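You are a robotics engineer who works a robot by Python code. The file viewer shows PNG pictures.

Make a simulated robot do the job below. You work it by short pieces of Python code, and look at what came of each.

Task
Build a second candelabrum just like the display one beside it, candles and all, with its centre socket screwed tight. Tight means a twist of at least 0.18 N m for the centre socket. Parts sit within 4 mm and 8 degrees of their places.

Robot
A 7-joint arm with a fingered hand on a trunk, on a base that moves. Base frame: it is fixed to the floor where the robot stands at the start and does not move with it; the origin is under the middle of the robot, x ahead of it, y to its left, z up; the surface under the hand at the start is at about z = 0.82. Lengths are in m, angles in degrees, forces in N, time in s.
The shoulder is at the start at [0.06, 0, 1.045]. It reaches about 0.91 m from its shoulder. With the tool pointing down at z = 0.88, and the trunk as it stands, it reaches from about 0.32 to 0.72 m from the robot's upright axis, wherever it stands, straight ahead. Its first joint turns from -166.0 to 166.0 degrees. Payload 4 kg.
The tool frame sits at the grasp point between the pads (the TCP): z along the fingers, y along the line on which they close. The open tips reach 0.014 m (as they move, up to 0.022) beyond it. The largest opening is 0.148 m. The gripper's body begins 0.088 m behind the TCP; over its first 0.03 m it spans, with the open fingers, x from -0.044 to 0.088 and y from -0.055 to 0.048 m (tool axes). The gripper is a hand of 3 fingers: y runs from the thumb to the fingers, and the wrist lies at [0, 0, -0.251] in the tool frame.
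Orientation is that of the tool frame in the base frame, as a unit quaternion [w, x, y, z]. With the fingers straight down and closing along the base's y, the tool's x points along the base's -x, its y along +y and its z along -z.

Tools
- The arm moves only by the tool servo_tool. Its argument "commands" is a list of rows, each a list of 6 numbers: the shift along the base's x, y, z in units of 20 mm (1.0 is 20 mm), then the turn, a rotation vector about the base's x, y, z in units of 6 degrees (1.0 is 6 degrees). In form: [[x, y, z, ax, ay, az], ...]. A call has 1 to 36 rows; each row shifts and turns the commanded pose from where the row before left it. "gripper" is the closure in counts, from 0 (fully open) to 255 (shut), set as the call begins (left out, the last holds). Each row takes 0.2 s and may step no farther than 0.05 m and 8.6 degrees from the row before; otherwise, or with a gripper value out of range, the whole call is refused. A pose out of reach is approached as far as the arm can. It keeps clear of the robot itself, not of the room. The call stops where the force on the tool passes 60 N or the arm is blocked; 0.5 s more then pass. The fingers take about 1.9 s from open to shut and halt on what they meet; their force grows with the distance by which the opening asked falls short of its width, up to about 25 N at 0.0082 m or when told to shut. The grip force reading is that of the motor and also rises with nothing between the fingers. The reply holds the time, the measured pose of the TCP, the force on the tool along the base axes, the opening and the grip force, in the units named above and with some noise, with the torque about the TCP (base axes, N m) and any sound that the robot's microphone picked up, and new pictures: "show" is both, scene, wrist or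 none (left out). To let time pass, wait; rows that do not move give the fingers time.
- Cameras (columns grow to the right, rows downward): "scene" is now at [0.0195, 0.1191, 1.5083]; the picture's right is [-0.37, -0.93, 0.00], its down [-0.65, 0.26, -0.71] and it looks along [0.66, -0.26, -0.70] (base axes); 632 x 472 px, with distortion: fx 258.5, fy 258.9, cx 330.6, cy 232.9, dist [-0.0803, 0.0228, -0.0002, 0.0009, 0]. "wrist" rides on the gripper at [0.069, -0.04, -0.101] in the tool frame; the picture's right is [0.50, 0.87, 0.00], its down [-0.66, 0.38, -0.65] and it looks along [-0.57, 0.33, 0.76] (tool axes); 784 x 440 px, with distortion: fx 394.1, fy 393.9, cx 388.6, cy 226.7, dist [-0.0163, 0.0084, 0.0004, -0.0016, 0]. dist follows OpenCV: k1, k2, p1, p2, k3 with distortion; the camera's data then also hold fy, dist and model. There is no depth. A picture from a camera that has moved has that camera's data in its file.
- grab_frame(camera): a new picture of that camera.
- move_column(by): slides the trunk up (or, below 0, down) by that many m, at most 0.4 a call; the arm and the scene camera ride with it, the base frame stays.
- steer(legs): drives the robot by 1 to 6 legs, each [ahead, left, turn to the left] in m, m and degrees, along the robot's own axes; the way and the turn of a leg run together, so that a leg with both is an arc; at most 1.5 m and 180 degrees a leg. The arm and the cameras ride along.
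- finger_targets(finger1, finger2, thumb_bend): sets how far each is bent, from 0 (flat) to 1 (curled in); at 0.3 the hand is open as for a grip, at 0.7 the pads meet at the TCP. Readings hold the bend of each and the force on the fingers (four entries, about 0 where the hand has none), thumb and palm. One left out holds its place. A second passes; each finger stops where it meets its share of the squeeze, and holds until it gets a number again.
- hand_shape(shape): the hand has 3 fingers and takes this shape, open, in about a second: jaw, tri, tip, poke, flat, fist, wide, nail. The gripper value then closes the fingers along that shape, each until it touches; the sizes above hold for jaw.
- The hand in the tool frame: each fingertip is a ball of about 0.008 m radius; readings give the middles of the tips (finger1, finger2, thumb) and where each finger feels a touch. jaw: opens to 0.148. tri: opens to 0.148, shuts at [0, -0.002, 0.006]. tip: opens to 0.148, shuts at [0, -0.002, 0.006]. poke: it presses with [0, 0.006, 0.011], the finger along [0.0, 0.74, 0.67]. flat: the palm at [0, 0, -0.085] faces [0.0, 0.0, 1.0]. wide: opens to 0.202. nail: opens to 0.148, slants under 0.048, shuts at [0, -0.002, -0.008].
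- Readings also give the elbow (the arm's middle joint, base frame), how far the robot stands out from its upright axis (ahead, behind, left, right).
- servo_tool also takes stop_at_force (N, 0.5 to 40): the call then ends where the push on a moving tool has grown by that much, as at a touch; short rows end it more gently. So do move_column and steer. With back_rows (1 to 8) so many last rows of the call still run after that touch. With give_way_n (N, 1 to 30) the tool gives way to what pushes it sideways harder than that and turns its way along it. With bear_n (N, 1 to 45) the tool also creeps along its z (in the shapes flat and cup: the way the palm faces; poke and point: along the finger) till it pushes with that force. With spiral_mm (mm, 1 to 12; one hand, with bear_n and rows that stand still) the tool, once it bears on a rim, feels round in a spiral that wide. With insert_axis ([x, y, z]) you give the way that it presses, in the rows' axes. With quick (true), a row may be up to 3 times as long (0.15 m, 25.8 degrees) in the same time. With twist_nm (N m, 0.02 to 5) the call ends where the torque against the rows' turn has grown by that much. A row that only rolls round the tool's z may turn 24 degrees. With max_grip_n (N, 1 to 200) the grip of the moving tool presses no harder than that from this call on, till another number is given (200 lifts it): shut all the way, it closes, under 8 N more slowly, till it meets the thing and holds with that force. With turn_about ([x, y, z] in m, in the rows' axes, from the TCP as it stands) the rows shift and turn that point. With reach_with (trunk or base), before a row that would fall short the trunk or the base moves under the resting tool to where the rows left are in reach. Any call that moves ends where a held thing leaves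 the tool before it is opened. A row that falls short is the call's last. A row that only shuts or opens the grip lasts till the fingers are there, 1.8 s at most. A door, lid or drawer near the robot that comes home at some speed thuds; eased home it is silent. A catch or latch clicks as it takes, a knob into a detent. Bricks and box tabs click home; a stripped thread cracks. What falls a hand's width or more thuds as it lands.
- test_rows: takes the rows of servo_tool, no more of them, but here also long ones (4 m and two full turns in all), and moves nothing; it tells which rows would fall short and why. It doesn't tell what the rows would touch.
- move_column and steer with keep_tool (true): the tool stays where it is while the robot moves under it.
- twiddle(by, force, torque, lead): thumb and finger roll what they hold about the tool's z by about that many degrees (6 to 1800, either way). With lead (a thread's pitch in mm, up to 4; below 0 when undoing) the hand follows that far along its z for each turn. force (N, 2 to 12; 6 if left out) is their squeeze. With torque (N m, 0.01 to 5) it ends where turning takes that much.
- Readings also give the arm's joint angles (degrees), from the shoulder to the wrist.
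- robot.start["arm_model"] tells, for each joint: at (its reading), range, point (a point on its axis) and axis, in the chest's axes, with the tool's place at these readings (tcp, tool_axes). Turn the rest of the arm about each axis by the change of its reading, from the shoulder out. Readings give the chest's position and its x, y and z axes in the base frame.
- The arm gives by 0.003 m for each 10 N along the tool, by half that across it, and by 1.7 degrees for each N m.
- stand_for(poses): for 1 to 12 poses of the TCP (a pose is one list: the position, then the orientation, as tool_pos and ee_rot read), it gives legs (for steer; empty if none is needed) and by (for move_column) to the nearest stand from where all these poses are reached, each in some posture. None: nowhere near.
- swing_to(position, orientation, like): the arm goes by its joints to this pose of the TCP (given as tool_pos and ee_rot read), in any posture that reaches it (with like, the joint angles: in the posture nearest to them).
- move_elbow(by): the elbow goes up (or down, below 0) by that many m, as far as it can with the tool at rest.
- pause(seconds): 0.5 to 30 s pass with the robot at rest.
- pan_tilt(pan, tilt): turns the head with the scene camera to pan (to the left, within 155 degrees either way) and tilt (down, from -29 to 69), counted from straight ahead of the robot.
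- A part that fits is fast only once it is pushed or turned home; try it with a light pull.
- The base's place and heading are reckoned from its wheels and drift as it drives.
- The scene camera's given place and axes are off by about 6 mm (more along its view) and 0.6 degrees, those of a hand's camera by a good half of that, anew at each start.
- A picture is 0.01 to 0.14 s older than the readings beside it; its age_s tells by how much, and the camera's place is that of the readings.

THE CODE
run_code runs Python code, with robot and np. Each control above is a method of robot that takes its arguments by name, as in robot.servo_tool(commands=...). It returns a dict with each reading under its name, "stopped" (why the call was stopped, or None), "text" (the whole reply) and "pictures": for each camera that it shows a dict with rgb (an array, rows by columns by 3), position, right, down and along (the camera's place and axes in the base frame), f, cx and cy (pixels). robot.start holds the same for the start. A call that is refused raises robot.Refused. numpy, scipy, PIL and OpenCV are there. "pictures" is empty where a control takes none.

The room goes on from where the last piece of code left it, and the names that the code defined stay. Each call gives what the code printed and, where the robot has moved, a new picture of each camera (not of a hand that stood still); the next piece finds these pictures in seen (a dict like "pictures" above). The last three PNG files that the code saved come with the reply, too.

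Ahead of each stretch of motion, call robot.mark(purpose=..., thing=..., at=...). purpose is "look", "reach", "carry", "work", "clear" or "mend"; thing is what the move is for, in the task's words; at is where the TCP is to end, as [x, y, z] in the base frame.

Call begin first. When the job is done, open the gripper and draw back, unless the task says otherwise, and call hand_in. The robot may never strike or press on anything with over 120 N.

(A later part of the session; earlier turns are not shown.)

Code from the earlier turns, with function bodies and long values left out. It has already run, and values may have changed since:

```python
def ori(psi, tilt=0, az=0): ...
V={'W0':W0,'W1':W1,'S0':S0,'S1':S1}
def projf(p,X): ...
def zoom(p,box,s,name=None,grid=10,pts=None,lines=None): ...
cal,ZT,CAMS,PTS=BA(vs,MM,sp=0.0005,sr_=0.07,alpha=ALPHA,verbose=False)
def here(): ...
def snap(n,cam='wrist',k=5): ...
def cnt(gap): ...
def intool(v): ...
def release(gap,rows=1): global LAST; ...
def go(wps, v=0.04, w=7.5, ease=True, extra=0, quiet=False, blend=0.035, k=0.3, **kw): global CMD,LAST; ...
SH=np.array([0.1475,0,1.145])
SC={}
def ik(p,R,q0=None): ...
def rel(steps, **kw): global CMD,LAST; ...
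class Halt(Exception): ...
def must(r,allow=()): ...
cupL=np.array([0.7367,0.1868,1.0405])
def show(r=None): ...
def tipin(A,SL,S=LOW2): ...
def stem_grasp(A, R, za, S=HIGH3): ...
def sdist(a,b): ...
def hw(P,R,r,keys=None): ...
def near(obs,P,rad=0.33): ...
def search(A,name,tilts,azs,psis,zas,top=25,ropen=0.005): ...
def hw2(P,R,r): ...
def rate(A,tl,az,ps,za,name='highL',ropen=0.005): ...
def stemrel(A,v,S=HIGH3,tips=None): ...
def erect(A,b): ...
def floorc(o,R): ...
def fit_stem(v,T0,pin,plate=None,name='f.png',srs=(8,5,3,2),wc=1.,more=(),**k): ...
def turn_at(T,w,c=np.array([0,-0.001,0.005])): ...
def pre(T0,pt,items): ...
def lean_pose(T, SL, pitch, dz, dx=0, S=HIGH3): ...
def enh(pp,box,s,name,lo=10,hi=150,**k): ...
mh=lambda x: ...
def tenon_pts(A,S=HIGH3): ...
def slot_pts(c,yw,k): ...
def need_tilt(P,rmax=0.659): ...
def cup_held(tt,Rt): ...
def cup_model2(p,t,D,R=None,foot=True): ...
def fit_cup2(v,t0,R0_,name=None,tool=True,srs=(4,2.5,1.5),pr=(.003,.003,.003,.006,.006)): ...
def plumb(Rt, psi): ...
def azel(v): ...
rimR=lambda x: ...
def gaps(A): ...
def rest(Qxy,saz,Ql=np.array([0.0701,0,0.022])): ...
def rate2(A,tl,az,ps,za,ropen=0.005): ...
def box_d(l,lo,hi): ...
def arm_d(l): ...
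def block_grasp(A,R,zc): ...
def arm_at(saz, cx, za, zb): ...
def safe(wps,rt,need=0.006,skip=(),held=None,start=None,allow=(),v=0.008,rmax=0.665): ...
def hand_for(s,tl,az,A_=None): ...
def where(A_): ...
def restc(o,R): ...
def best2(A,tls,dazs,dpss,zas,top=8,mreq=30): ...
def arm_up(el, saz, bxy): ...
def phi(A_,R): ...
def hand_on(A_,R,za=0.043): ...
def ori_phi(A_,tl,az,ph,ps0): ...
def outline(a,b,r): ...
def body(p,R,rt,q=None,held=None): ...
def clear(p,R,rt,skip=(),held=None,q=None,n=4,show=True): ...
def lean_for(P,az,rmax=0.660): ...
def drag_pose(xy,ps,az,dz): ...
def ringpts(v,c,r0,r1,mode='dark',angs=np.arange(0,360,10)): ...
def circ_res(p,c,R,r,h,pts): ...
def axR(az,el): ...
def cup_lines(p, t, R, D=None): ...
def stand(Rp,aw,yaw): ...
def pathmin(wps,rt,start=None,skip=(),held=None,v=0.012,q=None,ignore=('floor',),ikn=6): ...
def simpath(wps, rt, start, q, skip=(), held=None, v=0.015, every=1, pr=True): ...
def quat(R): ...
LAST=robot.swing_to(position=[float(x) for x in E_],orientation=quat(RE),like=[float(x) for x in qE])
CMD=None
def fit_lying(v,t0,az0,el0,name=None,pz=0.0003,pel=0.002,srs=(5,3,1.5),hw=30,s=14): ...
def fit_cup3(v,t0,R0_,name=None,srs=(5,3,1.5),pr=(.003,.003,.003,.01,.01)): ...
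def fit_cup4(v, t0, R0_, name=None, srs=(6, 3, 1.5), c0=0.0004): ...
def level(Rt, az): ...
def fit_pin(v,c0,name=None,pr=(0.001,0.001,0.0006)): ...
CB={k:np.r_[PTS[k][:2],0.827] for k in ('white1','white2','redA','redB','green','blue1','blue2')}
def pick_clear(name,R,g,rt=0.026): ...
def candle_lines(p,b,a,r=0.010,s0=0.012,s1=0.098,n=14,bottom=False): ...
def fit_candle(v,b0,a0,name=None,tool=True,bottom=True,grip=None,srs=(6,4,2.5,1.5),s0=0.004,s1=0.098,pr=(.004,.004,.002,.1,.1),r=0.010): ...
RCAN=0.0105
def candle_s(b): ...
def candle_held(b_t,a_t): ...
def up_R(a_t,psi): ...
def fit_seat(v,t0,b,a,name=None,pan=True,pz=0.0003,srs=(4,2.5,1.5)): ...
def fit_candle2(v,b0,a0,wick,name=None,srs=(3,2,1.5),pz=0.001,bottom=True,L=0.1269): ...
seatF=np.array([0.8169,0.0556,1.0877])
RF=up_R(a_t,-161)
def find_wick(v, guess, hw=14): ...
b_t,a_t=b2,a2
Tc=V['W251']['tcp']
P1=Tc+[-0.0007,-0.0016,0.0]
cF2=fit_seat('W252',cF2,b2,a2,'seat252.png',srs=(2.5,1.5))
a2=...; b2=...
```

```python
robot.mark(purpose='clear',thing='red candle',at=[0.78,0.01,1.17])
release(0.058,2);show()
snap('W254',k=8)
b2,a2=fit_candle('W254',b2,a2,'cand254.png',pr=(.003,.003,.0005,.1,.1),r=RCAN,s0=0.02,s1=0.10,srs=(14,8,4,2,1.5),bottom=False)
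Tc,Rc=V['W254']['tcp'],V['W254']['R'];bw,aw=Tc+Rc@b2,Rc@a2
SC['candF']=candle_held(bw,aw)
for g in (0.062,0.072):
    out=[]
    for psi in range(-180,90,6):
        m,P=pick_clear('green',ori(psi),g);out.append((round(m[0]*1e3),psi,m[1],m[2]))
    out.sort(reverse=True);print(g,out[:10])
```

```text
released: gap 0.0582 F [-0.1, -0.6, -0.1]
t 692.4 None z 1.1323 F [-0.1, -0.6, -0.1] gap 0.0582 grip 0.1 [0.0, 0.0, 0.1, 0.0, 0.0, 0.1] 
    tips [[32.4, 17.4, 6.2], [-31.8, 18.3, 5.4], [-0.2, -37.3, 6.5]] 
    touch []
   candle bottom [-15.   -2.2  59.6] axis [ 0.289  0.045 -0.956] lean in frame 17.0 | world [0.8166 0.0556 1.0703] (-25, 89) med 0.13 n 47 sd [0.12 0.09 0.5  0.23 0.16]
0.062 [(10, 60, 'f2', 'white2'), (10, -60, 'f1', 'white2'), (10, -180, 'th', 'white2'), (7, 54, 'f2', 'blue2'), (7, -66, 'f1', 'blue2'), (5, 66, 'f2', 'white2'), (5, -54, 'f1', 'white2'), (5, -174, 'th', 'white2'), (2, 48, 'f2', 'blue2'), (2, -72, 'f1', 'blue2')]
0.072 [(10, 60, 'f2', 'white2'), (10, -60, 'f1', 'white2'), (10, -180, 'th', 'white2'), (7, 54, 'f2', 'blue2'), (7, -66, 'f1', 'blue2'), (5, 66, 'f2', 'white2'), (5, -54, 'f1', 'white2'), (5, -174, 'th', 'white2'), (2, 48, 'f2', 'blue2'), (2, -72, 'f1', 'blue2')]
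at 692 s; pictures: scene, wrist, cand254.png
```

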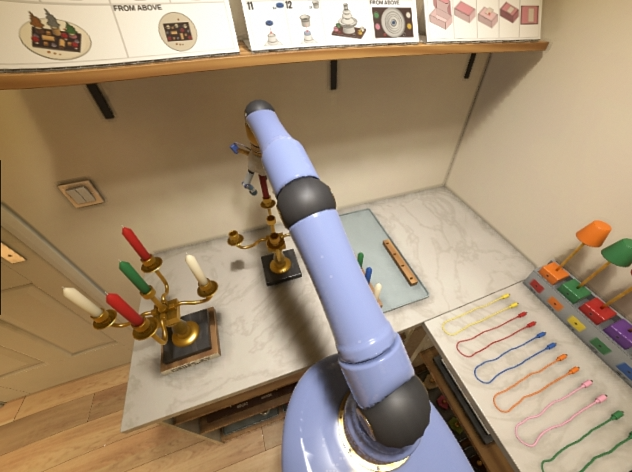

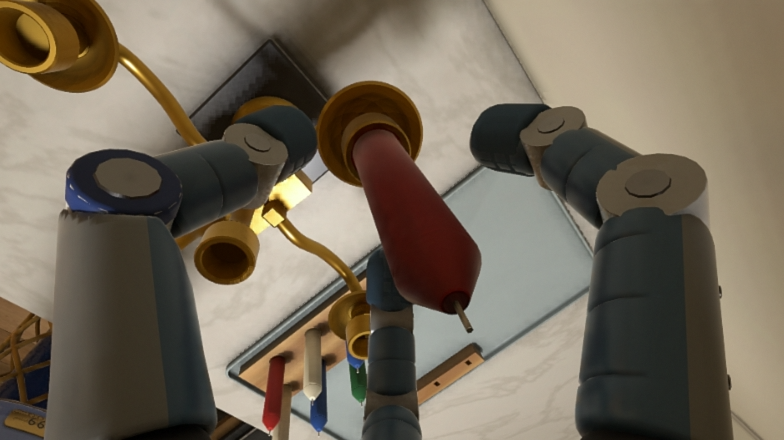

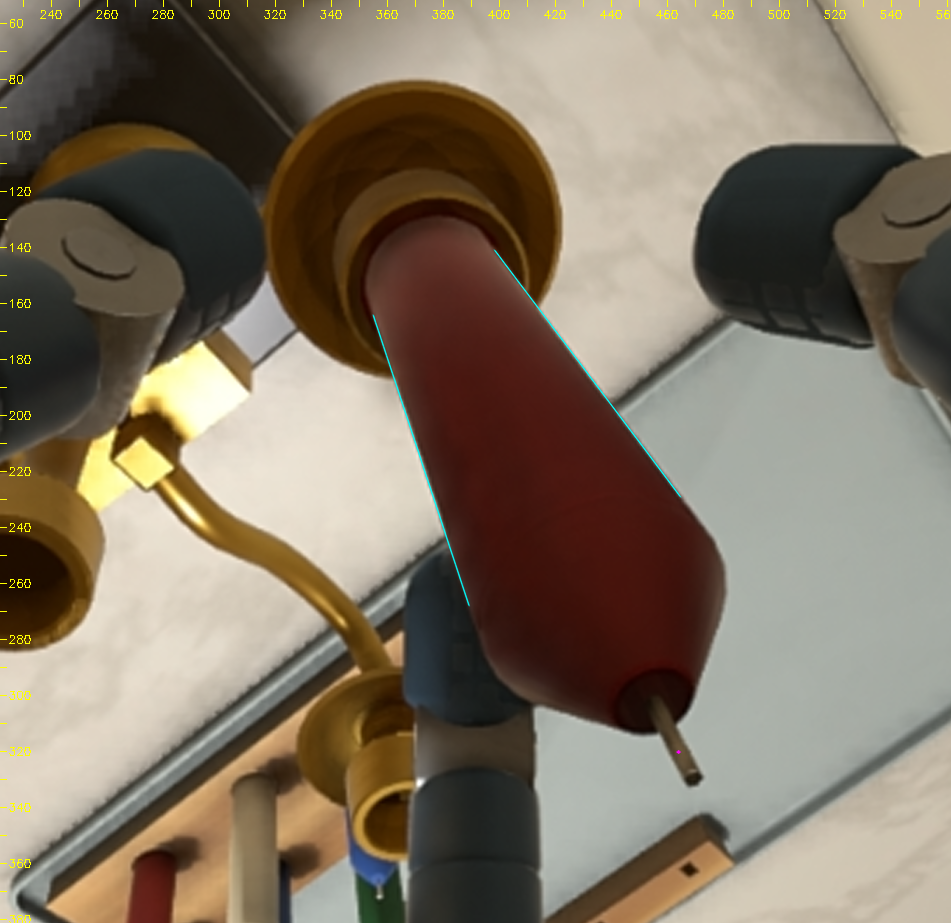

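```python
Rq=ori(-61);G=0.066;Pq=CB['green']+[0,0,G+0.004];Plook=np.r_[Pq[:2],0.982]
p0,Ra=here()
dirx=np.array([np.cos(np.radians(-132)),np.sin(np.radians(-132)),0])
wps=[(p0+0.055*dirx+[0,0,0.022],Ra),(np.array([0.70,-0.09,1.15]),ori(-125,8,0)),(np.array([0.60,-0.187,1.05]),ori(-66)),(Plook,Rq)]
safe.blend=0.02
simpath(wps,0.037,(p0,Ra),LAST['joint angles'],every=2,v=0.02)
safe(wps,0.037,need=0.009)
safe([(Pq,Rq)],0.025,need=0.008,start=(Plook,Rq),skip=('green',))
```

```text
0 [0.802 0.041 1.139] r 0.633 [ -8  45 -13  48  13  72  69] f1tip/candF 10 f1/candF 11
2 [0.778 0.013 1.152] r 0.616 [ -6  39 -13  56  13  70  64] f1/candF 28 f1tip/candF 29
4 [ 0.758 -0.012  1.153] r 0.607 [ -4  36 -12  60  12  71  54] f1/candF 49 f1tip/candF 52
6 [ 0.742 -0.034  1.152] r 0.600 [ -2  35 -11  63  11  71  45] f1/candF 68 f1tip/candF 74
8 [ 0.725 -0.057  1.151] r 0.594 [  1  33 -10  66   9  72  35] f1/candF 88 wrist/shelf 92
10 [ 0.708 -0.079  1.15 ] r 0.587 [ 3 31 -9 69  8 72 26] thtip/cupR 93 th/cupR 98
12 [ 0.693 -0.096  1.143] r 0.578 [ 5 30 -8 72  6 71 17] thtip/cupR 93 f1tip/cupR 93
14 [ 0.68 -0.11  1.13] r 0.567 [ 8 29 -7 75  6 70  7] f1tip/cupR 81 f1/cupR 85
16 [ 0.666 -0.123  1.116] r 0.557 [10 28 -6 79  5 68 -2] f1tip/cupR 71 f1/cupR 74
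18 [ 0.653 -0.135  1.103] r 0.548 [ 13  28  -5  82   5  67 -11] f1tip/cupR 68 f1/cupR 69
20 [ 0.64  -0.148  1.09 ] r 0.539 [ 15  28  -3  84   4  66 -20] f1/cupR 71 f1tip/cupR 72
22 [ 0.626 -0.161  1.076] r 0.530 [ 18  28  -2  87   3  64 -29] f1/cupR 79 f1tip/cupR 84
24 [ 0.613 -0.174  1.063] r 0.522 [ 20  28  -1  89   2  63 -38] f1/cupR 92 thtip/green 94
26 [ 0.6   -0.187  1.041] r 0.511 [ 22  28   0  92   0  59 -47] f1tip/blue2 74 thtip/green 76
28 [ 0.594 -0.191  1.002] r 0.497 [ 24  31   1  96   0  53 -50] f1tip/blue2 42 thtip/green 44
   min clear 10.2 @0 end q [ 24.  32.   1.  97.  -1.  50. -52.]
   safe: n 54 reach 0.639 f1tip/candF 10.2@1 f1/candF 11.5@1 thtip/candF 13.8@1 th/candF 15.7@1 f2tip/candF 24.7@0 palm/candF 25.7@0 q6 72 q7 -52..73
   safe: n 11 reach 0.490 f1/white2 10.7@10 f1/blue2 11.4@10 th/blue1 13.6@10 f1tip/blue2 18.8@9 f1tip/white2 19.2@9 thtip/blue1 27.7@9 q6 49 q7 -52..-51
at 692 s; pictures: none, as the robot has not moved
```

```python
dirx=np.array([np.cos(np.radians(-126)),np.sin(np.radians(-126)),0])
wps[0]=(p0+0.05*dirx+[0,0,0.022],Ra)
safe(wps,0.037,need=0.009)
must(go(wps[:1],v=0.014,w=4,ease=False,quiet=True))
robot.mark(purpose='reach',thing='green candle',at=[float(x) for x in Pq])
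safe.blend=0.035
must(go(wps[1:],v=0.032,w=7,gripper=cnt(0.035),max_grip_n=200))
snap('W255');p=CAMS['W255']
def look_candle(v,name):
    b,a=fit_candle(v,CB[name].copy(),np.array([1e-6,0,1.]) if False else np.array([0,0,1.]),'cand.png',tool=False,bottom=False,s0=0.016,s1=0.10,pr=(.002,.002,.0001,.003,.003),r=RCAN,srs=(5,3,1.5));return b
b_=look_candle('W255','green');print('wick pred',projf(p,(b_+[0,0,0.1269])[None]),CB['green'])
```

```text
safe: n 54 reach 0.639 f1tip/candF 11.7@1 thtip/candF 11.8@2 f1/candF 13.0@1 th/candF 13.7@2 f2tip/candF 24.6@0 palm/candF 25.9@0 q6 72 q7 -52..73
t 697.4 stop None F [0.0, -0.7, -0.8] T [0.01, -0.01, -0.02] gap 0.0339 grip 0.0 ff [0.0, 0.0, 0.0, 0.1] q [24, 32, 1, 97, 0, 50, -52] ch 1.145
   at [ 0.5907 -0.1914  0.9834] err mm [-0.3  0.6  1.4] deg [ 0.24 -0.17  0.11]
   candle bottom [ 589.5 -190.9  824.5] axis [0.    0.001 1.   ] lean in frame 0.0 | world [ 0.5895 -0.1909  0.8245] (57, 90) med 0.10 n 48 sd [0.15 0.26 0.1  0.09 0.13]
wick pred [[391.4336 148.9699]] [ 0.591  -0.1919  0.8245]
at 697 s; pictures: scene, wrist, cand.png
```

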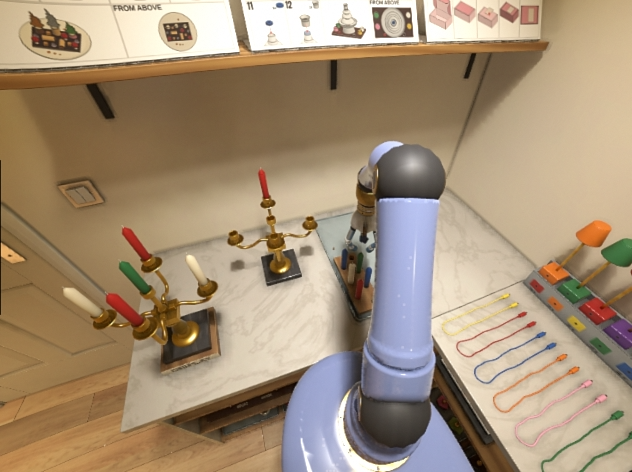

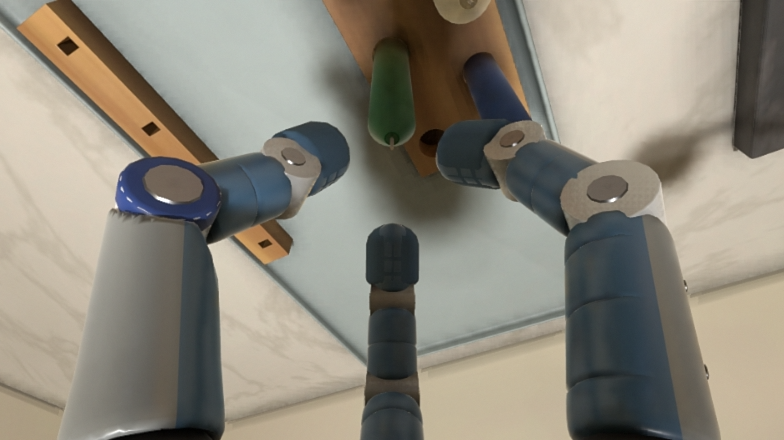

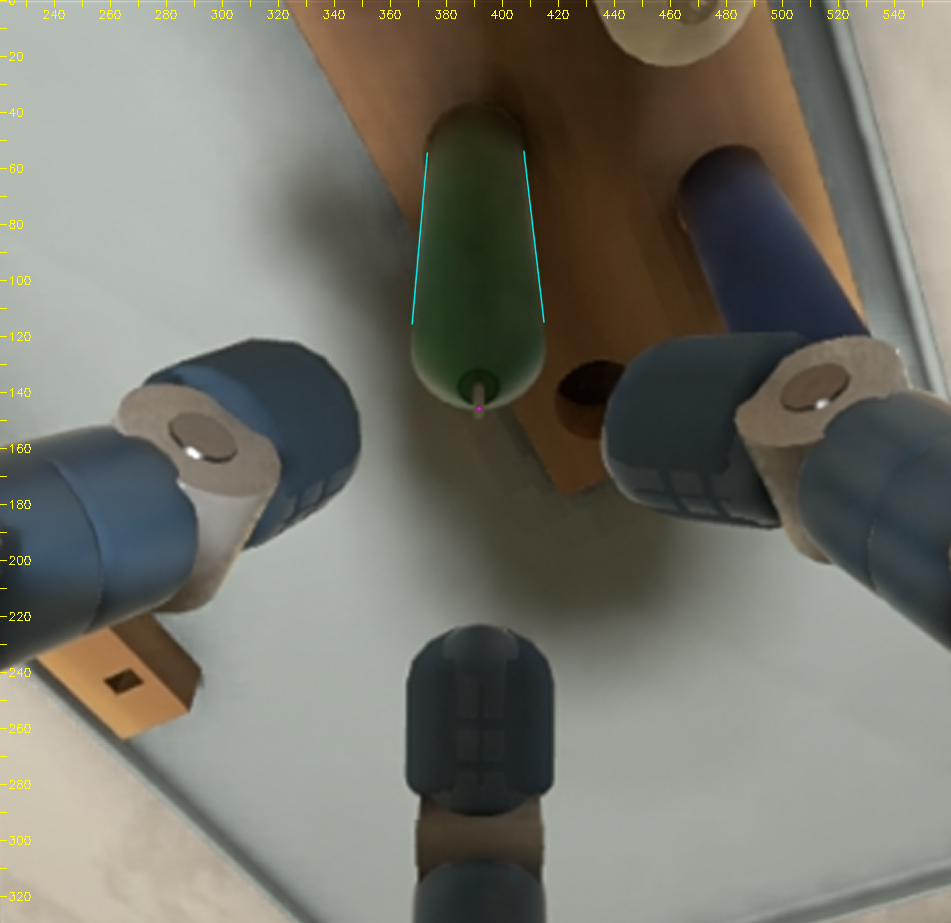

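```python
def take_candle(name,xy,Rq,G,vn,thing,dest):
    global b_t,a_t
    CB[name][:2]=xy;Pq=CB[name]+[0,0,G]-Rq@[0,0,0.004]
    safe([(Pq,Rq)],0.025,need=0.008,skip=(name,))
    must(go([(Pq+[0,0,0.015],Rq)],v=0.016,w=3,ease=False,quiet=True))
    must(go([(Pq,Rq)],v=0.005,w=3,ease=False,stop_at_force=3))
    snap(vn+'a');b_=look_candle(vn+'a',name);Tc,Rc=V[vn+'a']['tcp'],V[vn+'a']['R']
    e=(b_+[0,0,G])-(Tc+Rc@[0,0,0.004]);print('off',(e*1e3).round(1))
    if np.hypot(*e[:2])>0.003: raise Halt('off centre')
    sh=np.r_[e[:2],0]*0.6 if np.hypot(*e[:2])>0.0008 else np.zeros(3)
    rel([(sh,1),([0,0,0],6)],gripper=cnt(0.008),max_grip_n=7);show()
    if min(LAST['finger forces'][i] for i in (0,1,4))<2.5: raise Halt('weak grip')
    Tc,Rc=here();b_t,a_t=Rc.T@(b_-Tc),Rc.T@[0,0,1.]
    SC.pop(name,None);robot.mark(purpose='carry',thing=thing,at=[float(x) for x in dest])
    must(go([(CMD[0]+[0,0,0.016],Rq)],v=0.005,w=3,ease=False,stop_at_force=5,quiet=True))
    must(go([(CMD[0]+[0,0,0.03],Rq)],v=0.015,w=3,ease=False));show()
    snap(vn,k=8);b_t,a_t=fit_candle(vn,b_t,a_t,'cand.png',pr=(.002,.002,.0005,.1,.1),r=RCAN,s0=0.002,s1=0.10,srs=(6,4,2,1.5))
seatC=np.array([0.7235,0.0656,1.0748])
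take_candle('green',(0.5898,-0.1911),Rq,G,'W256','green candle',seatC+[0,0,G-0.013])
```

```text
safe: n 11 reach 0.490 f1/white2 9.5@10 th/blue1 12.3@10 f1/blue2 12.4@7 f1tip/white2 17.7@10 f1tip/blue2 19.2@5 thtip/blue1 26.2@10 q6 49 q7 -52..-52
t 699.9 stop None F [0.2, -0.8, 0.0] T [0.04, -0.02, 0.01] gap 0.0339 grip 0.0 ff [0.0, 0.1, 0.0, 0.0] q [23, 41, 0, 99, -1, 39, -51] ch 1.1449
   at [ 0.5908 -0.1923  0.8947] err mm [ 1.  -1.2  0.2] deg [-0.29  0.12  0.05]
   candle bottom [ 590.6 -192.9  824.5] axis [ 0.002 -0.002  1.   ] lean in frame 0.1 | world [ 0.5906 -0.1929  0.8245] (-49, 90) med 0.30 n 48 sd [0.12 0.19 0.1  0.09 0.12]
off [-0.3 -0.6 -0.2]
t 701.9 stop None F [0.8, -0.5, 0.0] T [-0.01, -0.03, 0.0] gap 0.0167 grip 7.0 ff [5.6, 5.9, 5.7, 0.0] q [23, 41, 0, 99, -1, 39, -51] ch 1.1449
   >> mean force: [-0.15, 0.04, 0.03]
   >> touch: [[0.0093, 0.0057, 0.0055], [-0.009, 0.0053, 0.0058], [0.0004, -0.0101, 0.006]]
   at [ 0.5909 -0.1922  0.8944] moved mm [ 0.   0.1 -0.3] asked [0. 0. 0.]
t 701.9 None z 0.8951 F [0.8, -0.5, 0.0] gap 0.0167 grip 7.0 [5.6, 5.9, 0.1, 0.1, 5.7, 0.0] 
    tips [[13.7, 7.6, 6.4], [-13.5, 8.5, 6.6], [0.5, -15.1, 5.8]] 
    touch [[9.3, 5.7, 5.5], [-9.0, 5.3, 5.8], [0.4, -10.1, 6.0]]
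t 703.9 stop None F [1.1, 0.9, 0.4] T [0.0, 0.02, -0.03] gap 0.0167 grip 6.7 ff [5.8, 6.2, 5.8, 0.1] q [24, 36, 1, 99, 0, 44, -52] ch 1.1449
   >> touch: [[0.009, 0.0061, 0.0057], [-0.0088, 0.0056, 0.006], [-0.0001, -0.0097, 0.0058]]
   at [ 0.5891 -0.1908  0.9401] err mm [-0.8  0.8 -0.4] deg [ 0.18 -0.22  0.06]
t 703.9 None z 0.9409 F [1.1, 0.9, 0.4] gap 0.0167 grip 6.7 [5.8, 6.2, 0.0, 0.0, 5.8, 0.1] 
    tips [[13.7, 7.6, 6.4], [-13.5, 8.5, 6.6], [0.5, -15.1, 5.8]] 
    touch [[9.0, 6.1, 5.7], [-8.8, 5.6, 6.0], [-0.1, -9.7, 5.8]]
   candle bottom [-0.3  0.  69.7] axis [-0.014  0.025 -1.   ] lean in frame 1.6 | world [ 0.5896 -0.1908  0.8704] (-8, 89) med 0.12 n 42 sd [0.11 0.17 0.46 0.13 0.19]
at 704 s; pictures: scene, wrist, cand.png
```

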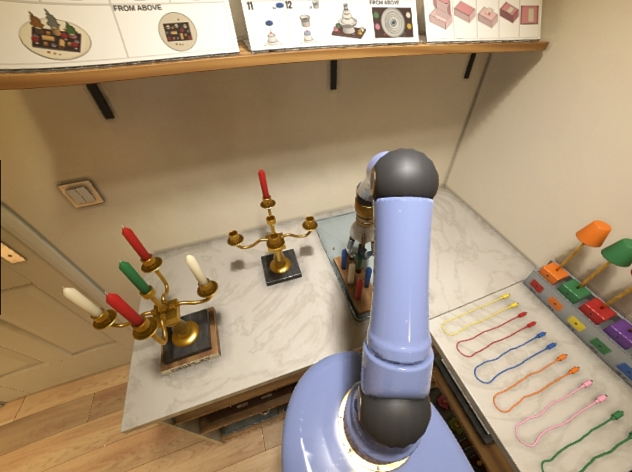

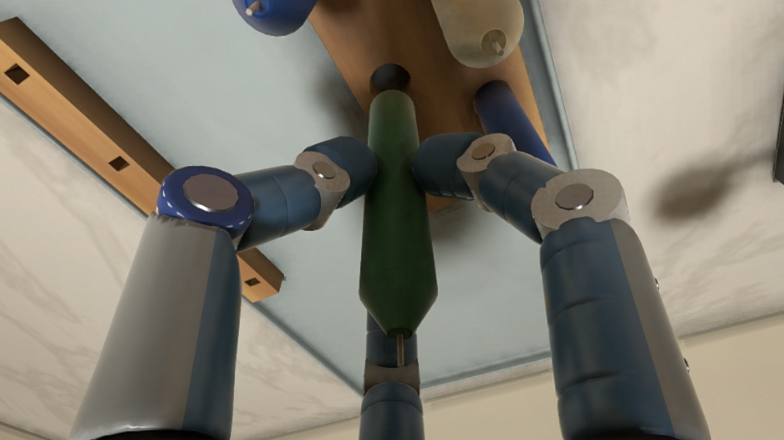

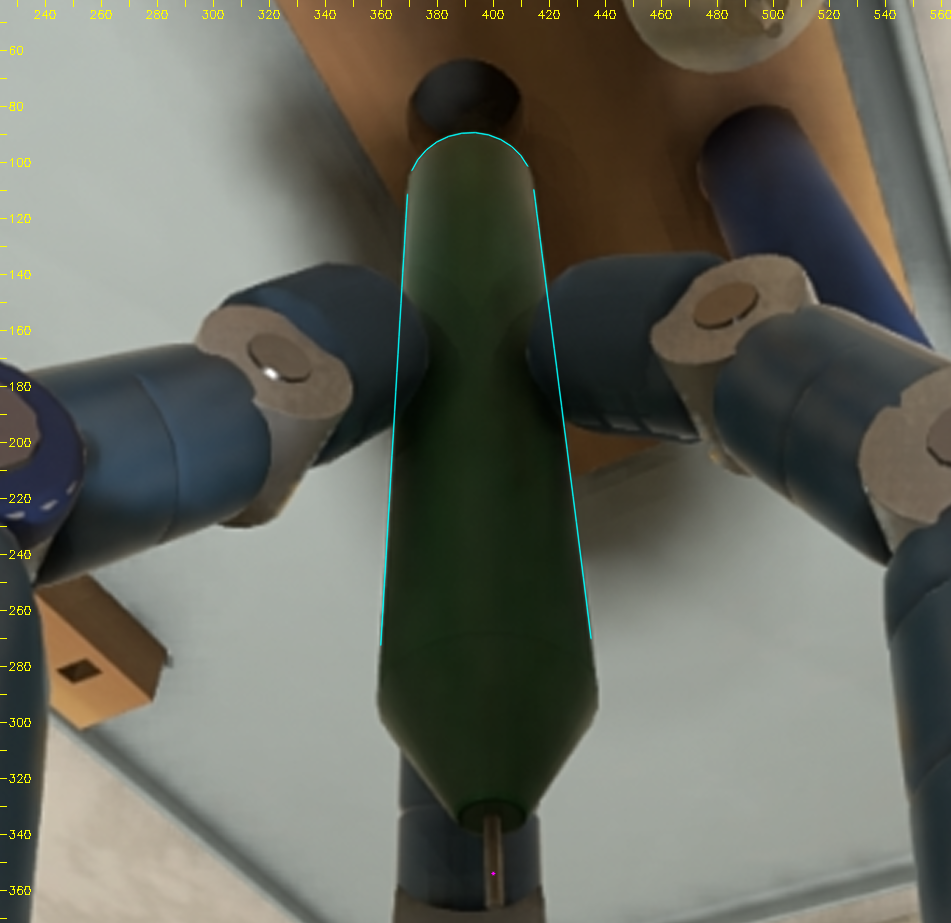

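```python
RC_=up_R(a_t,-90);PC_=seatC+[0,0,0.005]-RC_@b_t
wps=[(np.array([0.598,-0.182,1.05]),ori(-63)),(np.array([0.69,-0.02,1.165]),ori(-82)),(PC_+[0,-0.002,0.022],RC_),(PC_,RC_)]
hc=candle_held(b_t,a_t)
simpath(wps,0.016,here(),LAST['joint angles'],every=3,v=0.02,held=hc)
safe(wps,0.016,need=0.012,held=hc,allow=('socket',))
must(go(wps[:3],v=0.03,w=6,quiet=True));must(go(wps[3:],v=0.006,w=2));show()
snap('W257',k=8)
b_t,a_t=fit_candle('W257',b_t,a_t,None,pr=(.002,.002,.0005,.1,.1),r=RCAN,s0=0.002,s1=0.10,srs=(5,3,2,1.5))
sC=fit_seat('W257',seatC,b_t,a_t,'seat257.png',pan=False,srs=(3,2,1.5))
```

```text
0 [ 0.591 -0.189  0.96 ] r 0.486 [ 24  34   1  99  -1  47 -51] f1/white2 25 f1/blue2 26
3 [ 0.595 -0.184  1.018] r 0.500 [ 23  29   1  95   0  56 -50] held/blue2 32 held/white2 38
6 [ 0.611 -0.159  1.066] r 0.519 [ 20  27   1  90   0  63 -43] held/blue2 39 held/white2 60
9 [ 0.636 -0.115  1.097] r 0.541 [ 14  27   1  83   0  69 -32] held/panR 64 held/cupR 72
12 [ 0.66  -0.072  1.128] r 0.568 [  9  29   1  75   0  76 -22] held/cupR 37 held/panR 48
15 [ 0.685 -0.027  1.157] r 0.599 [  3  33   1  64   0  83 -12] held/cupR 48 held/low2 69
18 [0.707 0.025 1.168] r 0.621 [-3 37  0 54 -1 88 -1] held/socket 32 wrist/shelf 65
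21 [0.722 0.067 1.15 ] r 0.627 [-7 41  0 51 -1 87  7] held/socket 4 f2/candF 58
   min clear 3.6 @21 end q [-7. 41. -0. 51. -1. 87.  7.]
   safe: n 54 reach 0.633 held/socket 3.6@53 f1/white2 20.8@0 f1/blue2 22.1@0 f1tip/white2 25.2@0 f1tip/blue2 25.5@0 held/blue2 28.3@6 q6 89 q7 -52..7
t 708.8 stop None F [-0.7, -0.6, -0.2] T [0.0, 0.0, -0.03] gap 0.0167 grip 7.1 ff [5.0, 6.5, 5.1, 0.0] q [-6, 41, 0, 50, 0, 87, 7] ch 1.1449
   >> touch: [[0.0088, 0.0056, 0.0056], [-0.0103, 0.0047, 0.0057], [-0.0007, -0.0091, 0.0061]]
   at [0.7232 0.0658 1.1499] err mm [ 1.4 -1.   0.4] deg [ 0.19  0.01 -0.2 ]
t 708.8 None z 1.1498 F [-0.7, -0.6, -0.2] gap 0.0167 grip 7.1 [5.0, 6.5, 0.0, 0.0, 5.1, 0.0] 
    tips [[13.7, 7.6, 6.4], [-13.9, 7.3, 6.0], [0.0, -14.7, 4.6]] 
    touch [[8.8, 5.6, 5.6], [-10.3, 4.7, 5.7], [-0.7, -9.1, 6.1]]
   candle bottom [ 0.3 -0.  70. ] axis [-0.026  0.025 -0.999] lean in frame 2.1 | world [0.7249 0.0654 1.0799] (-88, 89) med 0.14 n 42 sd [0.12 0.18 0.47 0.13 0.2 ]
   seat [0.7247 0.0644 1.0748] shift [ 1.2 -1.2 -0.   0.   0. ] med 0.10 | candle bottom - seat [0.2 1.  5.1]
at 709 s; pictures: scene, wrist, seat257.png
```

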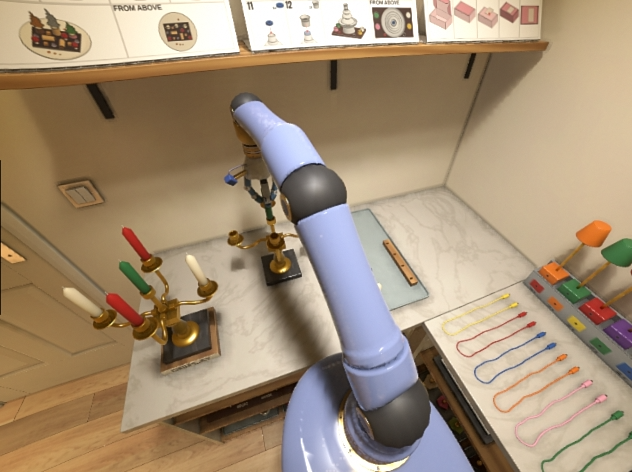

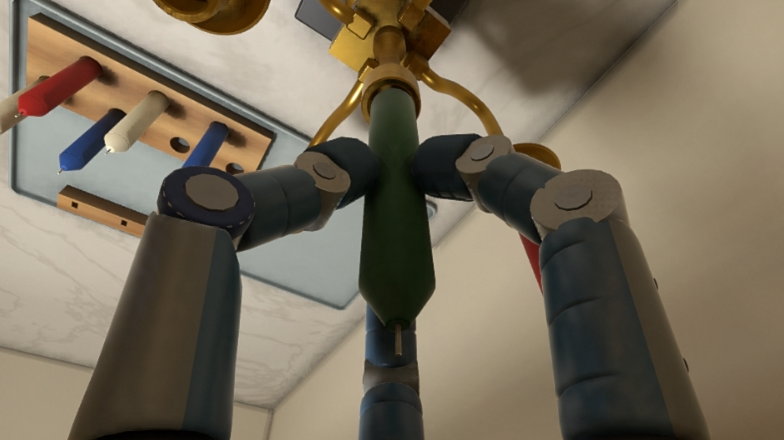

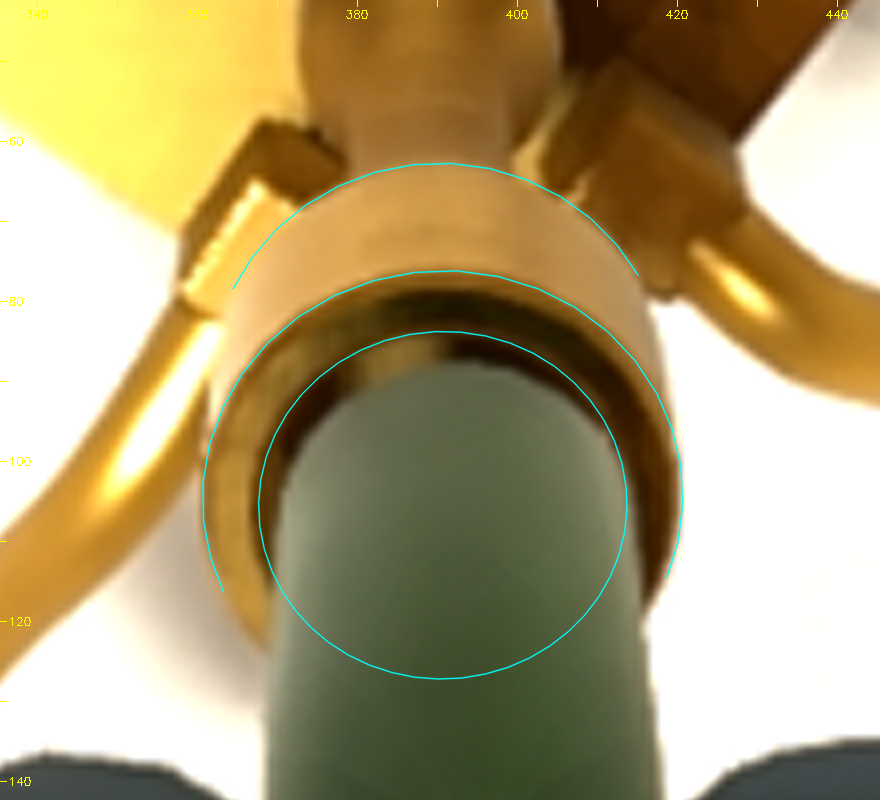

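```python
def line_up(v,seat,R,h,pan=True,name='seat.png',vmax=0.002):
    global b_t,a_t
    must(go([(seat+[0,0,h]-R@b_t,R)],v=vmax,w=0.7,ease=False,extra=1))
    snap(v,k=8);b_t,a_t=fit_candle(v,b_t,a_t,None,pr=(.002,.002,.0005,.1,.1),r=RCAN,s0=0.002,s1=0.10,srs=(2.5,2,1.5))
    s=fit_seat(v,seat,b_t,a_t,name,pan=pan,srs=(2.5,1.5));return s,V[v]['tcp']+V[v]['R']@b_t-s
sC,e=line_up('W258',np.array([0.7246,0.0646,1.0748]),RC_,0.0013,pan=False)
```

```text
t 709.6 stop None F [0.0, -0.5, -0.1] T [0.02, -0.01, 0.0] gap 0.0167 grip 6.9 ff [4.9, 6.6, 5.2, 0.0] q [-6, 41, 0, 51, 0, 86, 7] ch 1.1449
   >> touch: [[0.0089, 0.0063, 0.0055], [-0.0114, 0.005, 0.0057], [-0.0007, -0.0087, 0.0061]]
   at [0.723  0.0659 1.1449] err mm [ 0.1  0.6 -1.2] deg [ 0.28  0.11 -0.07]
   candle bottom [ 0.2  0.1 70.3] axis [-0.024  0.024 -0.999] lean in frame 2.0 | world [0.7247 0.0654 1.0746] (-84, 89) med 0.10 n 43 sd [0.12 0.18 0.47 0.13 0.2 ]
   seat [0.7236 0.0655 1.0748] shift [-1.   0.9 -0.   0.   0. ] med 0.14 | candle bottom - seat [ 1.1 -0.1 -0.1]
at 710 s; pictures: scene, wrist, seat.png
```

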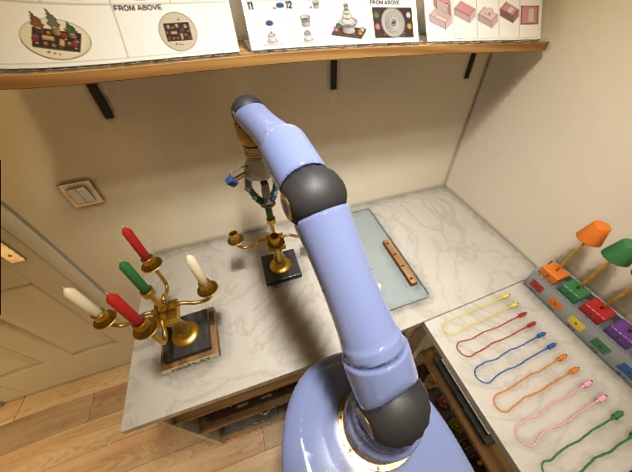

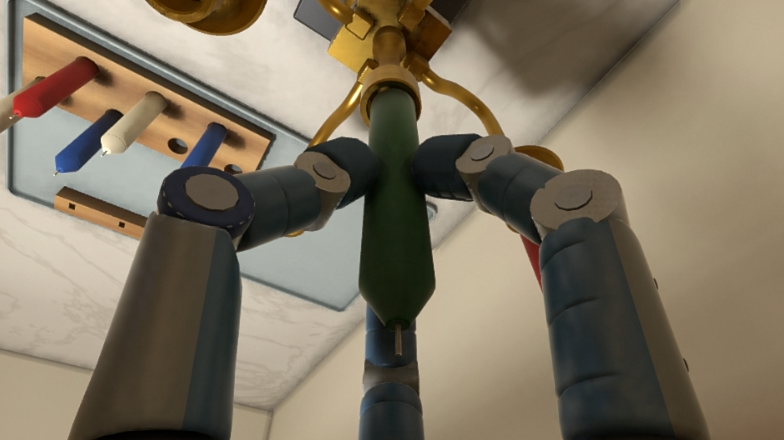

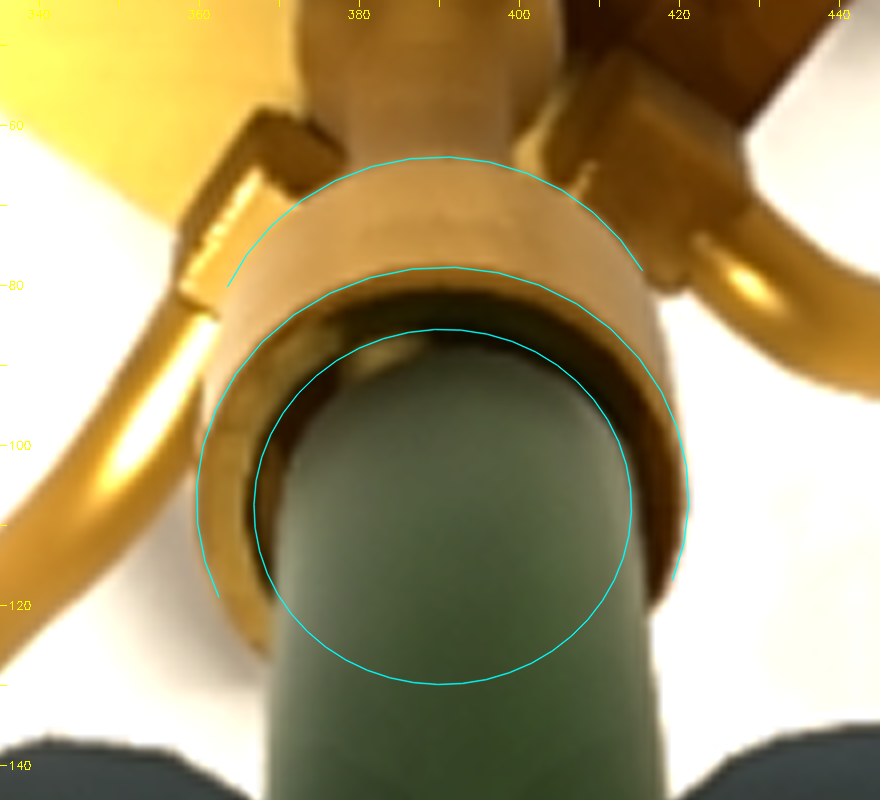

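```python
rel([([-0.001,0.0,0.0002],2),([0,0,-0.004],3),([0,0,-0.016],6)],stop_at_force=2.6);show()
snap('W259',k=8)
b2,a2=fit_candle('W259',b_t,a_t,'cand.png',pr=(.001,.001,.0005,.1,.1),r=RCAN,s0=0.02,s1=0.10,srs=(6,4,2,1.5),bottom=False)
```

```text
t 712.5 stop stopped in row 11: the force on the tool changed by as much as was asked; the commanded pose now lies on the row's line, as far along as the tool got F [-0.2, 0.7, 0.3] T [-0.03, 0.0, 0.03] gap 0.017 grip 7.3 ff [6.1, 7.2, 5.4, 0.0] q [-6, 40, 0, 55, 0, 83, 7] ch 1.1449
   >> touch: [[0.0084, 0.0058, 0.0059], [-0.0106, 0.0047, 0.0062], [-0.0013, -0.0087, 0.0051]]
   >> stopped in row 11: the force on the tool changed by as much as was asked; the commanded pose now lies on the row's line, as far along as the tool got
   at [0.7227 0.0657 1.1283] moved mm [ -0.3  -0.2 -16.6] asked [ -1.    0.  -19.8]
t 712.5 stopped in row 11: the force on the tool changed by as much as was asked; the commanded pose now lies on the row's line, as far along as the tool got z 1.1292 F [-0.2, 0.7, 0.3] gap 0.017 grip 7.3 [6.1, 7.2, 0.1, 0.1, 5.4, 0.0] 
    tips [[13.7, 7.6, 6.4], [-13.7, 8.6, 6.8], [0.0, -14.7, 4.6]] 
    touch [[8.4, 5.8, 5.9], [-10.6, 4.7, 6.2], [-1.3, -8.7, 5.1]]
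   candle bottom [ 0.4 -0.  70.3] axis [-0.025  0.028 -0.999] lean in frame 2.2 | world [0.7243 0.0654 1.058 ] (-73, 89) med 0.11 n 26 sd [0.18 0.29 0.5  0.29 0.46]
at 712 s; pictures: scene, wrist, cand.png
```

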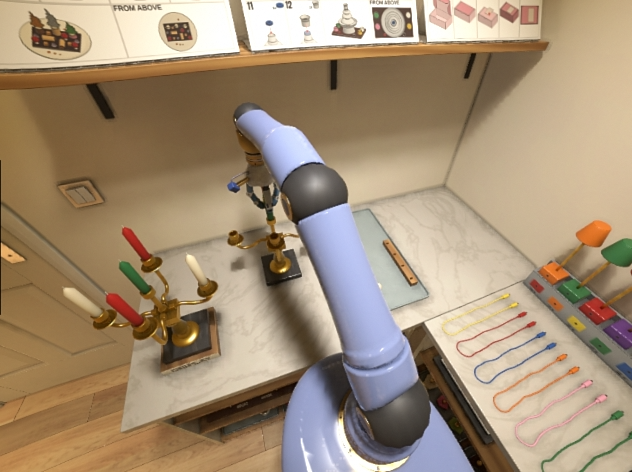

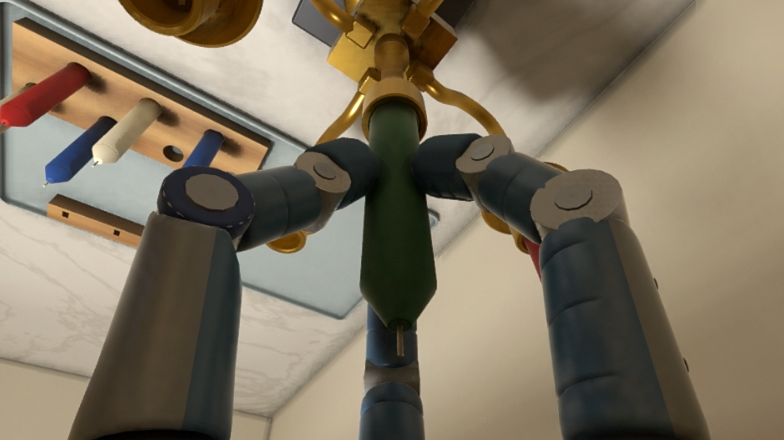

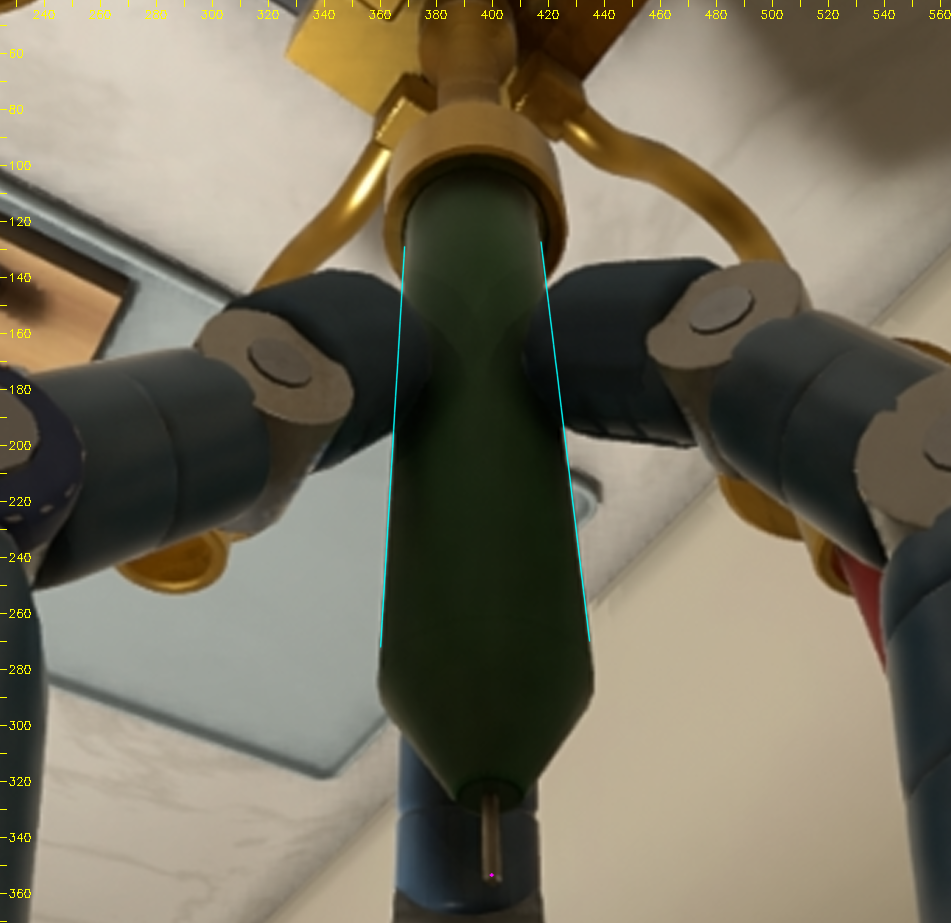

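```python
robot.mark(purpose='clear',thing='green candle',at=[0.675,0.06,1.16])
release(0.058,2);show()
snap('W260',k=8)
b2,a2=fit_candle('W260',b2,a2,'cand.png',pr=(.003,.003,.0005,.1,.1),r=RCAN,s0=0.02,s1=0.10,srs=(10,6,3,1.5),bottom=False)
Tc,Rc=V['W260']['tcp'],V['W260']['R'];SC['candC']=candle_held(Tc+Rc@b2,Rc@a2)
for nm in ('white2','white1'):
    out=[]
    for psi in range(-200,60,5):
        m,P=pick_clear(nm,ori(psi),0.066,0.025);out.append((round(m[0]*1e3),psi,m[1],m[2]))
    out.sort(reverse=True);print(nm,out[:10])
for psi in range(-210,30,15):
    P=cupL+[0,0,0.053];R=ori(psi);q,e=ik(P,R,[-15,50,0,40,0,85,-90-psi]);print(psi,end='');clear(P,R,0.037,skip=('cupL',),q=q,n=3)
D=SC['display'];print(len(D),D[D[:,2]>1.1][:,:3].round(2)[::4])
```

```text
released: gap 0.0584 F [-0.3, 0.7, 0.5]
t 714.2 None z 1.129 F [-0.3, 0.7, 0.5] gap 0.0584 grip 0.0 [0.0, 0.1, 0.0, 0.0, 0.0, 0.1] 
    tips [[31.4, 18.3, 6.0], [-32.4, 18.1, 5.5], [0.1, -37.8, 5.1]] 
    touch []
   candle bottom [-0.8  0.7 70.3] axis [-0.014  0.025 -1.   ] lean in frame 1.6 | world [0.725  0.0643 1.0578] (-66, 90) med 0.09 n 47 sd [0.13 0.2  0.5  0.25 0.38]
white2 [(9, 0, 'f1', 'redA'), (9, -5, 'th', 'blue1'), (9, -120, 'th', 'redA'), (9, -125, 'f2', 'blue1'), (6, 50, 'f1', 'redA'), (6, -70, 'th', 'redA'), (6, -190, 'f2', 'redA'), (5, 5, 'f1', 'redA'), (5, -10, 'th', 'blue1'), (5, -115, 'th', 'redA')]
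white1 [(9, 55, 'f2', 'redA'), (9, -60, 'f2', 'blue1'), (9, -65, 'f1', 'redA'), (9, -180, 'f1', 'blue1'), (9, -185, 'th', 'redA'), (6, -10, 'f2', 'blue1'), (6, -130, 'f1', 'blue1'), (5, 50, 'f2', 'redA'), (5, -55, 'f2', 'blue1'), (5, -70, 'f1', 'redA')]
-210   reach 0.650 q [-18  54   0  37   0  89 138] f1/candC 59.1 f2tip/low4 65.1 thtip/low4 66.1
-195   reach 0.650 q [-18  54   0  37   0  89 123] f2tip/low4 65.1 thtip/low4 65.9 f1tip/low4 66.3
-180   reach 0.650 q [-18  54   0  37   0  89 108] f2tip/low4 65.2 thtip/low4 65.7 f1tip/low4 66.4
-165   reach 0.650 q [-18  54   0  37   0  89  93] f2/candC 63.0 f2tip/low4 65.3 thtip/low4 65.6
-150   reach 0.650 q [-18  54   0  37   0  89  78] f2/candC 50.2 f2/socket 59.9 thtip/low4 65.4
-135   reach 0.650 q [-18  54   0  37   0  89  63] f2/candC 41.9 f2/socket 54.4 f2tip/socket 63.8
-120   reach 0.650 q [-18  54   0  37   0  89  48] f2/candC 40.8 f2/socket 54.0 f2tip/socket 63.4
-105   reach 0.650 q [-18  54   0  37   0  89  33] f2/candC 47.2 f2/socket 58.7 thtip/low4 65.1
-90   reach 0.650 q [-18  54   0  37   0  89  18] f2/candC 59.1 thtip/low4 65.1 f1tip/low4 66.1
-75   reach 0.650 q [-18  54   0  37   0  89   3] thtip/low4 65.1 f1tip/low4 65.9 f2tip/low4 66.3
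-60   reach 0.650 q [-18  54   0  37   0  89 -12] thtip/low4 65.2 f1tip/low4 65.7 f2tip/low4 66.4
-45   reach 0.650 q [-18  54   0  37   0  89 -27] th/candC 63.0 thtip/low4 65.3 f1tip/low4 65.6
-30   reach 0.650 q [-18  54   0  37   0  89 -42] th/candC 50.2 f1tip/low4 65.4 thtip/low4 65.5
-15   reach 0.650 q [-18  54   0  37   0  89 -57] th/candC 41.9 th/socket 61.6 thtip/socket 63.8
0   reach 0.650 q [-18  54   0  37   0  89 -72] th/candC 40.8 th/socket 61.2 thtip/socket 63.4
15   reach 0.650 q [-18  54   0  37   0  89 -87] th/candC 47.2 cam/candC 57.3 th/socket 64.6
74 [[0.66 0.41 1.22]
 [0.66 0.41 1.18]
 [0.66 0.41 1.14]
 [0.57 0.53 1.18]
 [0.57 0.53 1.14]
 [0.48 0.4  1.22]
 [0.48 0.4  1.18]
 [0.48 0.4  1.14]
 [0.57 0.28 1.18]
 [0.57 0.28 1.14]
 [0.57 0.41 1.21]
 [0.57 0.41 1.17]
 [0.57 0.41 1.13]]
at 714 s; pictures: scene, wrist, cand.png
```

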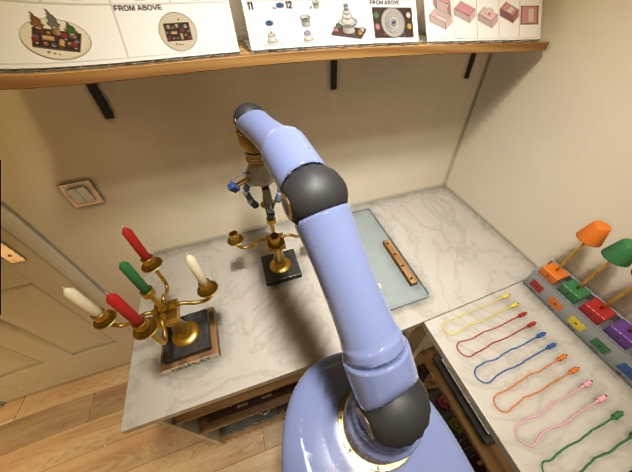

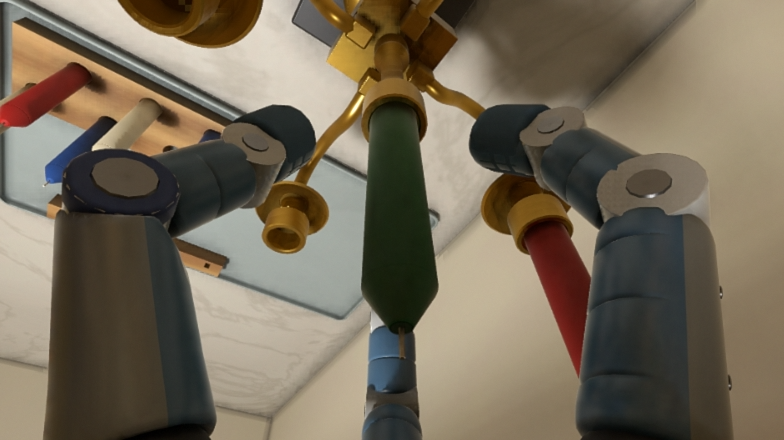

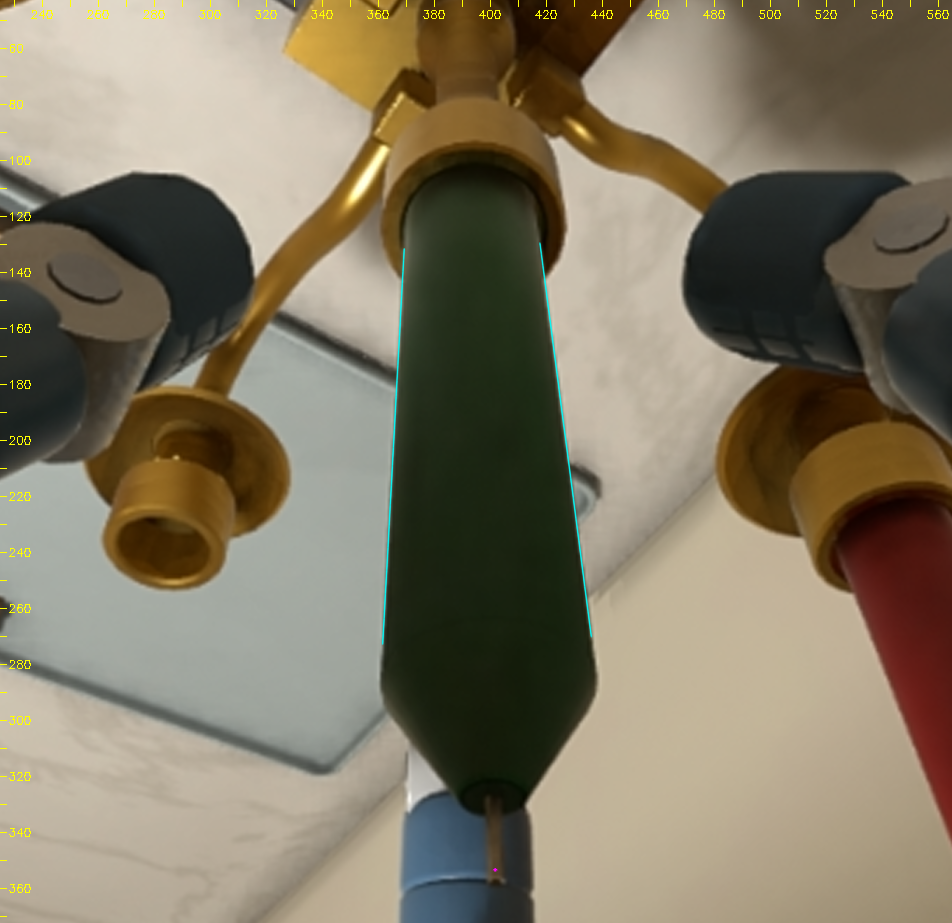

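```python
Rq=ori(-122.5);Pq=CB['white2']+[0,0,G+0.004];Plook=np.r_[Pq[:2],0.982];print(pick_clear('white2',Rq,G,0.025)[0])
p0,Ra=here()
wps=[(np.array([0.672,0.0645,1.157]),Ra),(np.array([0.615,0.0,1.16]),ori(-98)),(np.array([0.563,-0.135,1.06]),ori(-120)),(Plook,Rq)]
safe.blend=0.02;safe(wps,0.037,need=0.009);safe.blend=0.035
must(go(wps[:1],v=0.014,w=4,ease=False,quiet=True))
robot.mark(purpose='reach',thing='white candle',at=[float(x) for x in Pq])
must(go(wps[1:],v=0.032,w=7,gripper=cnt(0.035),max_grip_n=200))
snap('W261');b_=look_candle('W261','white2');print(CB['white2'])
```

```text
(np.float64(0.010683831257169383), 'f2', 'blue1')
   safe: n 50 reach 0.615 f2tip/candC 11.3@1 f2/candC 13.7@2 f1tip/candC 13.8@1 f1/candC 16.0@2 thtip/candC 26.5@0 th/candC 27.7@0 q6 82 q7 7..12
t 718.5 stop None F [-0.7, -0.3, 0.5] T [0.01, -0.01, -0.01] gap 0.0344 grip 0.1 ff [0.0, 0.0, 0.0, 0.0] q [10, 25, -10, 108, 6, 46, 7] ch 1.145
   at [ 0.5576 -0.145   0.9826] err mm [-1.4  0.7  0.6] deg [-0.22  0.16  0.5 ]
   candle bottom [ 558.7 -146.3  824.5] axis [-0. -0.  1.] lean in frame 0.0 | world [ 0.5587 -0.1463  0.8245] (-174, 90) med 0.07 n 48 sd [0.29 0.04 0.1  0.15 0.07]
[ 0.559  -0.1457  0.8245]
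at 718 s; pictures: scene, wrist, cand.png
```

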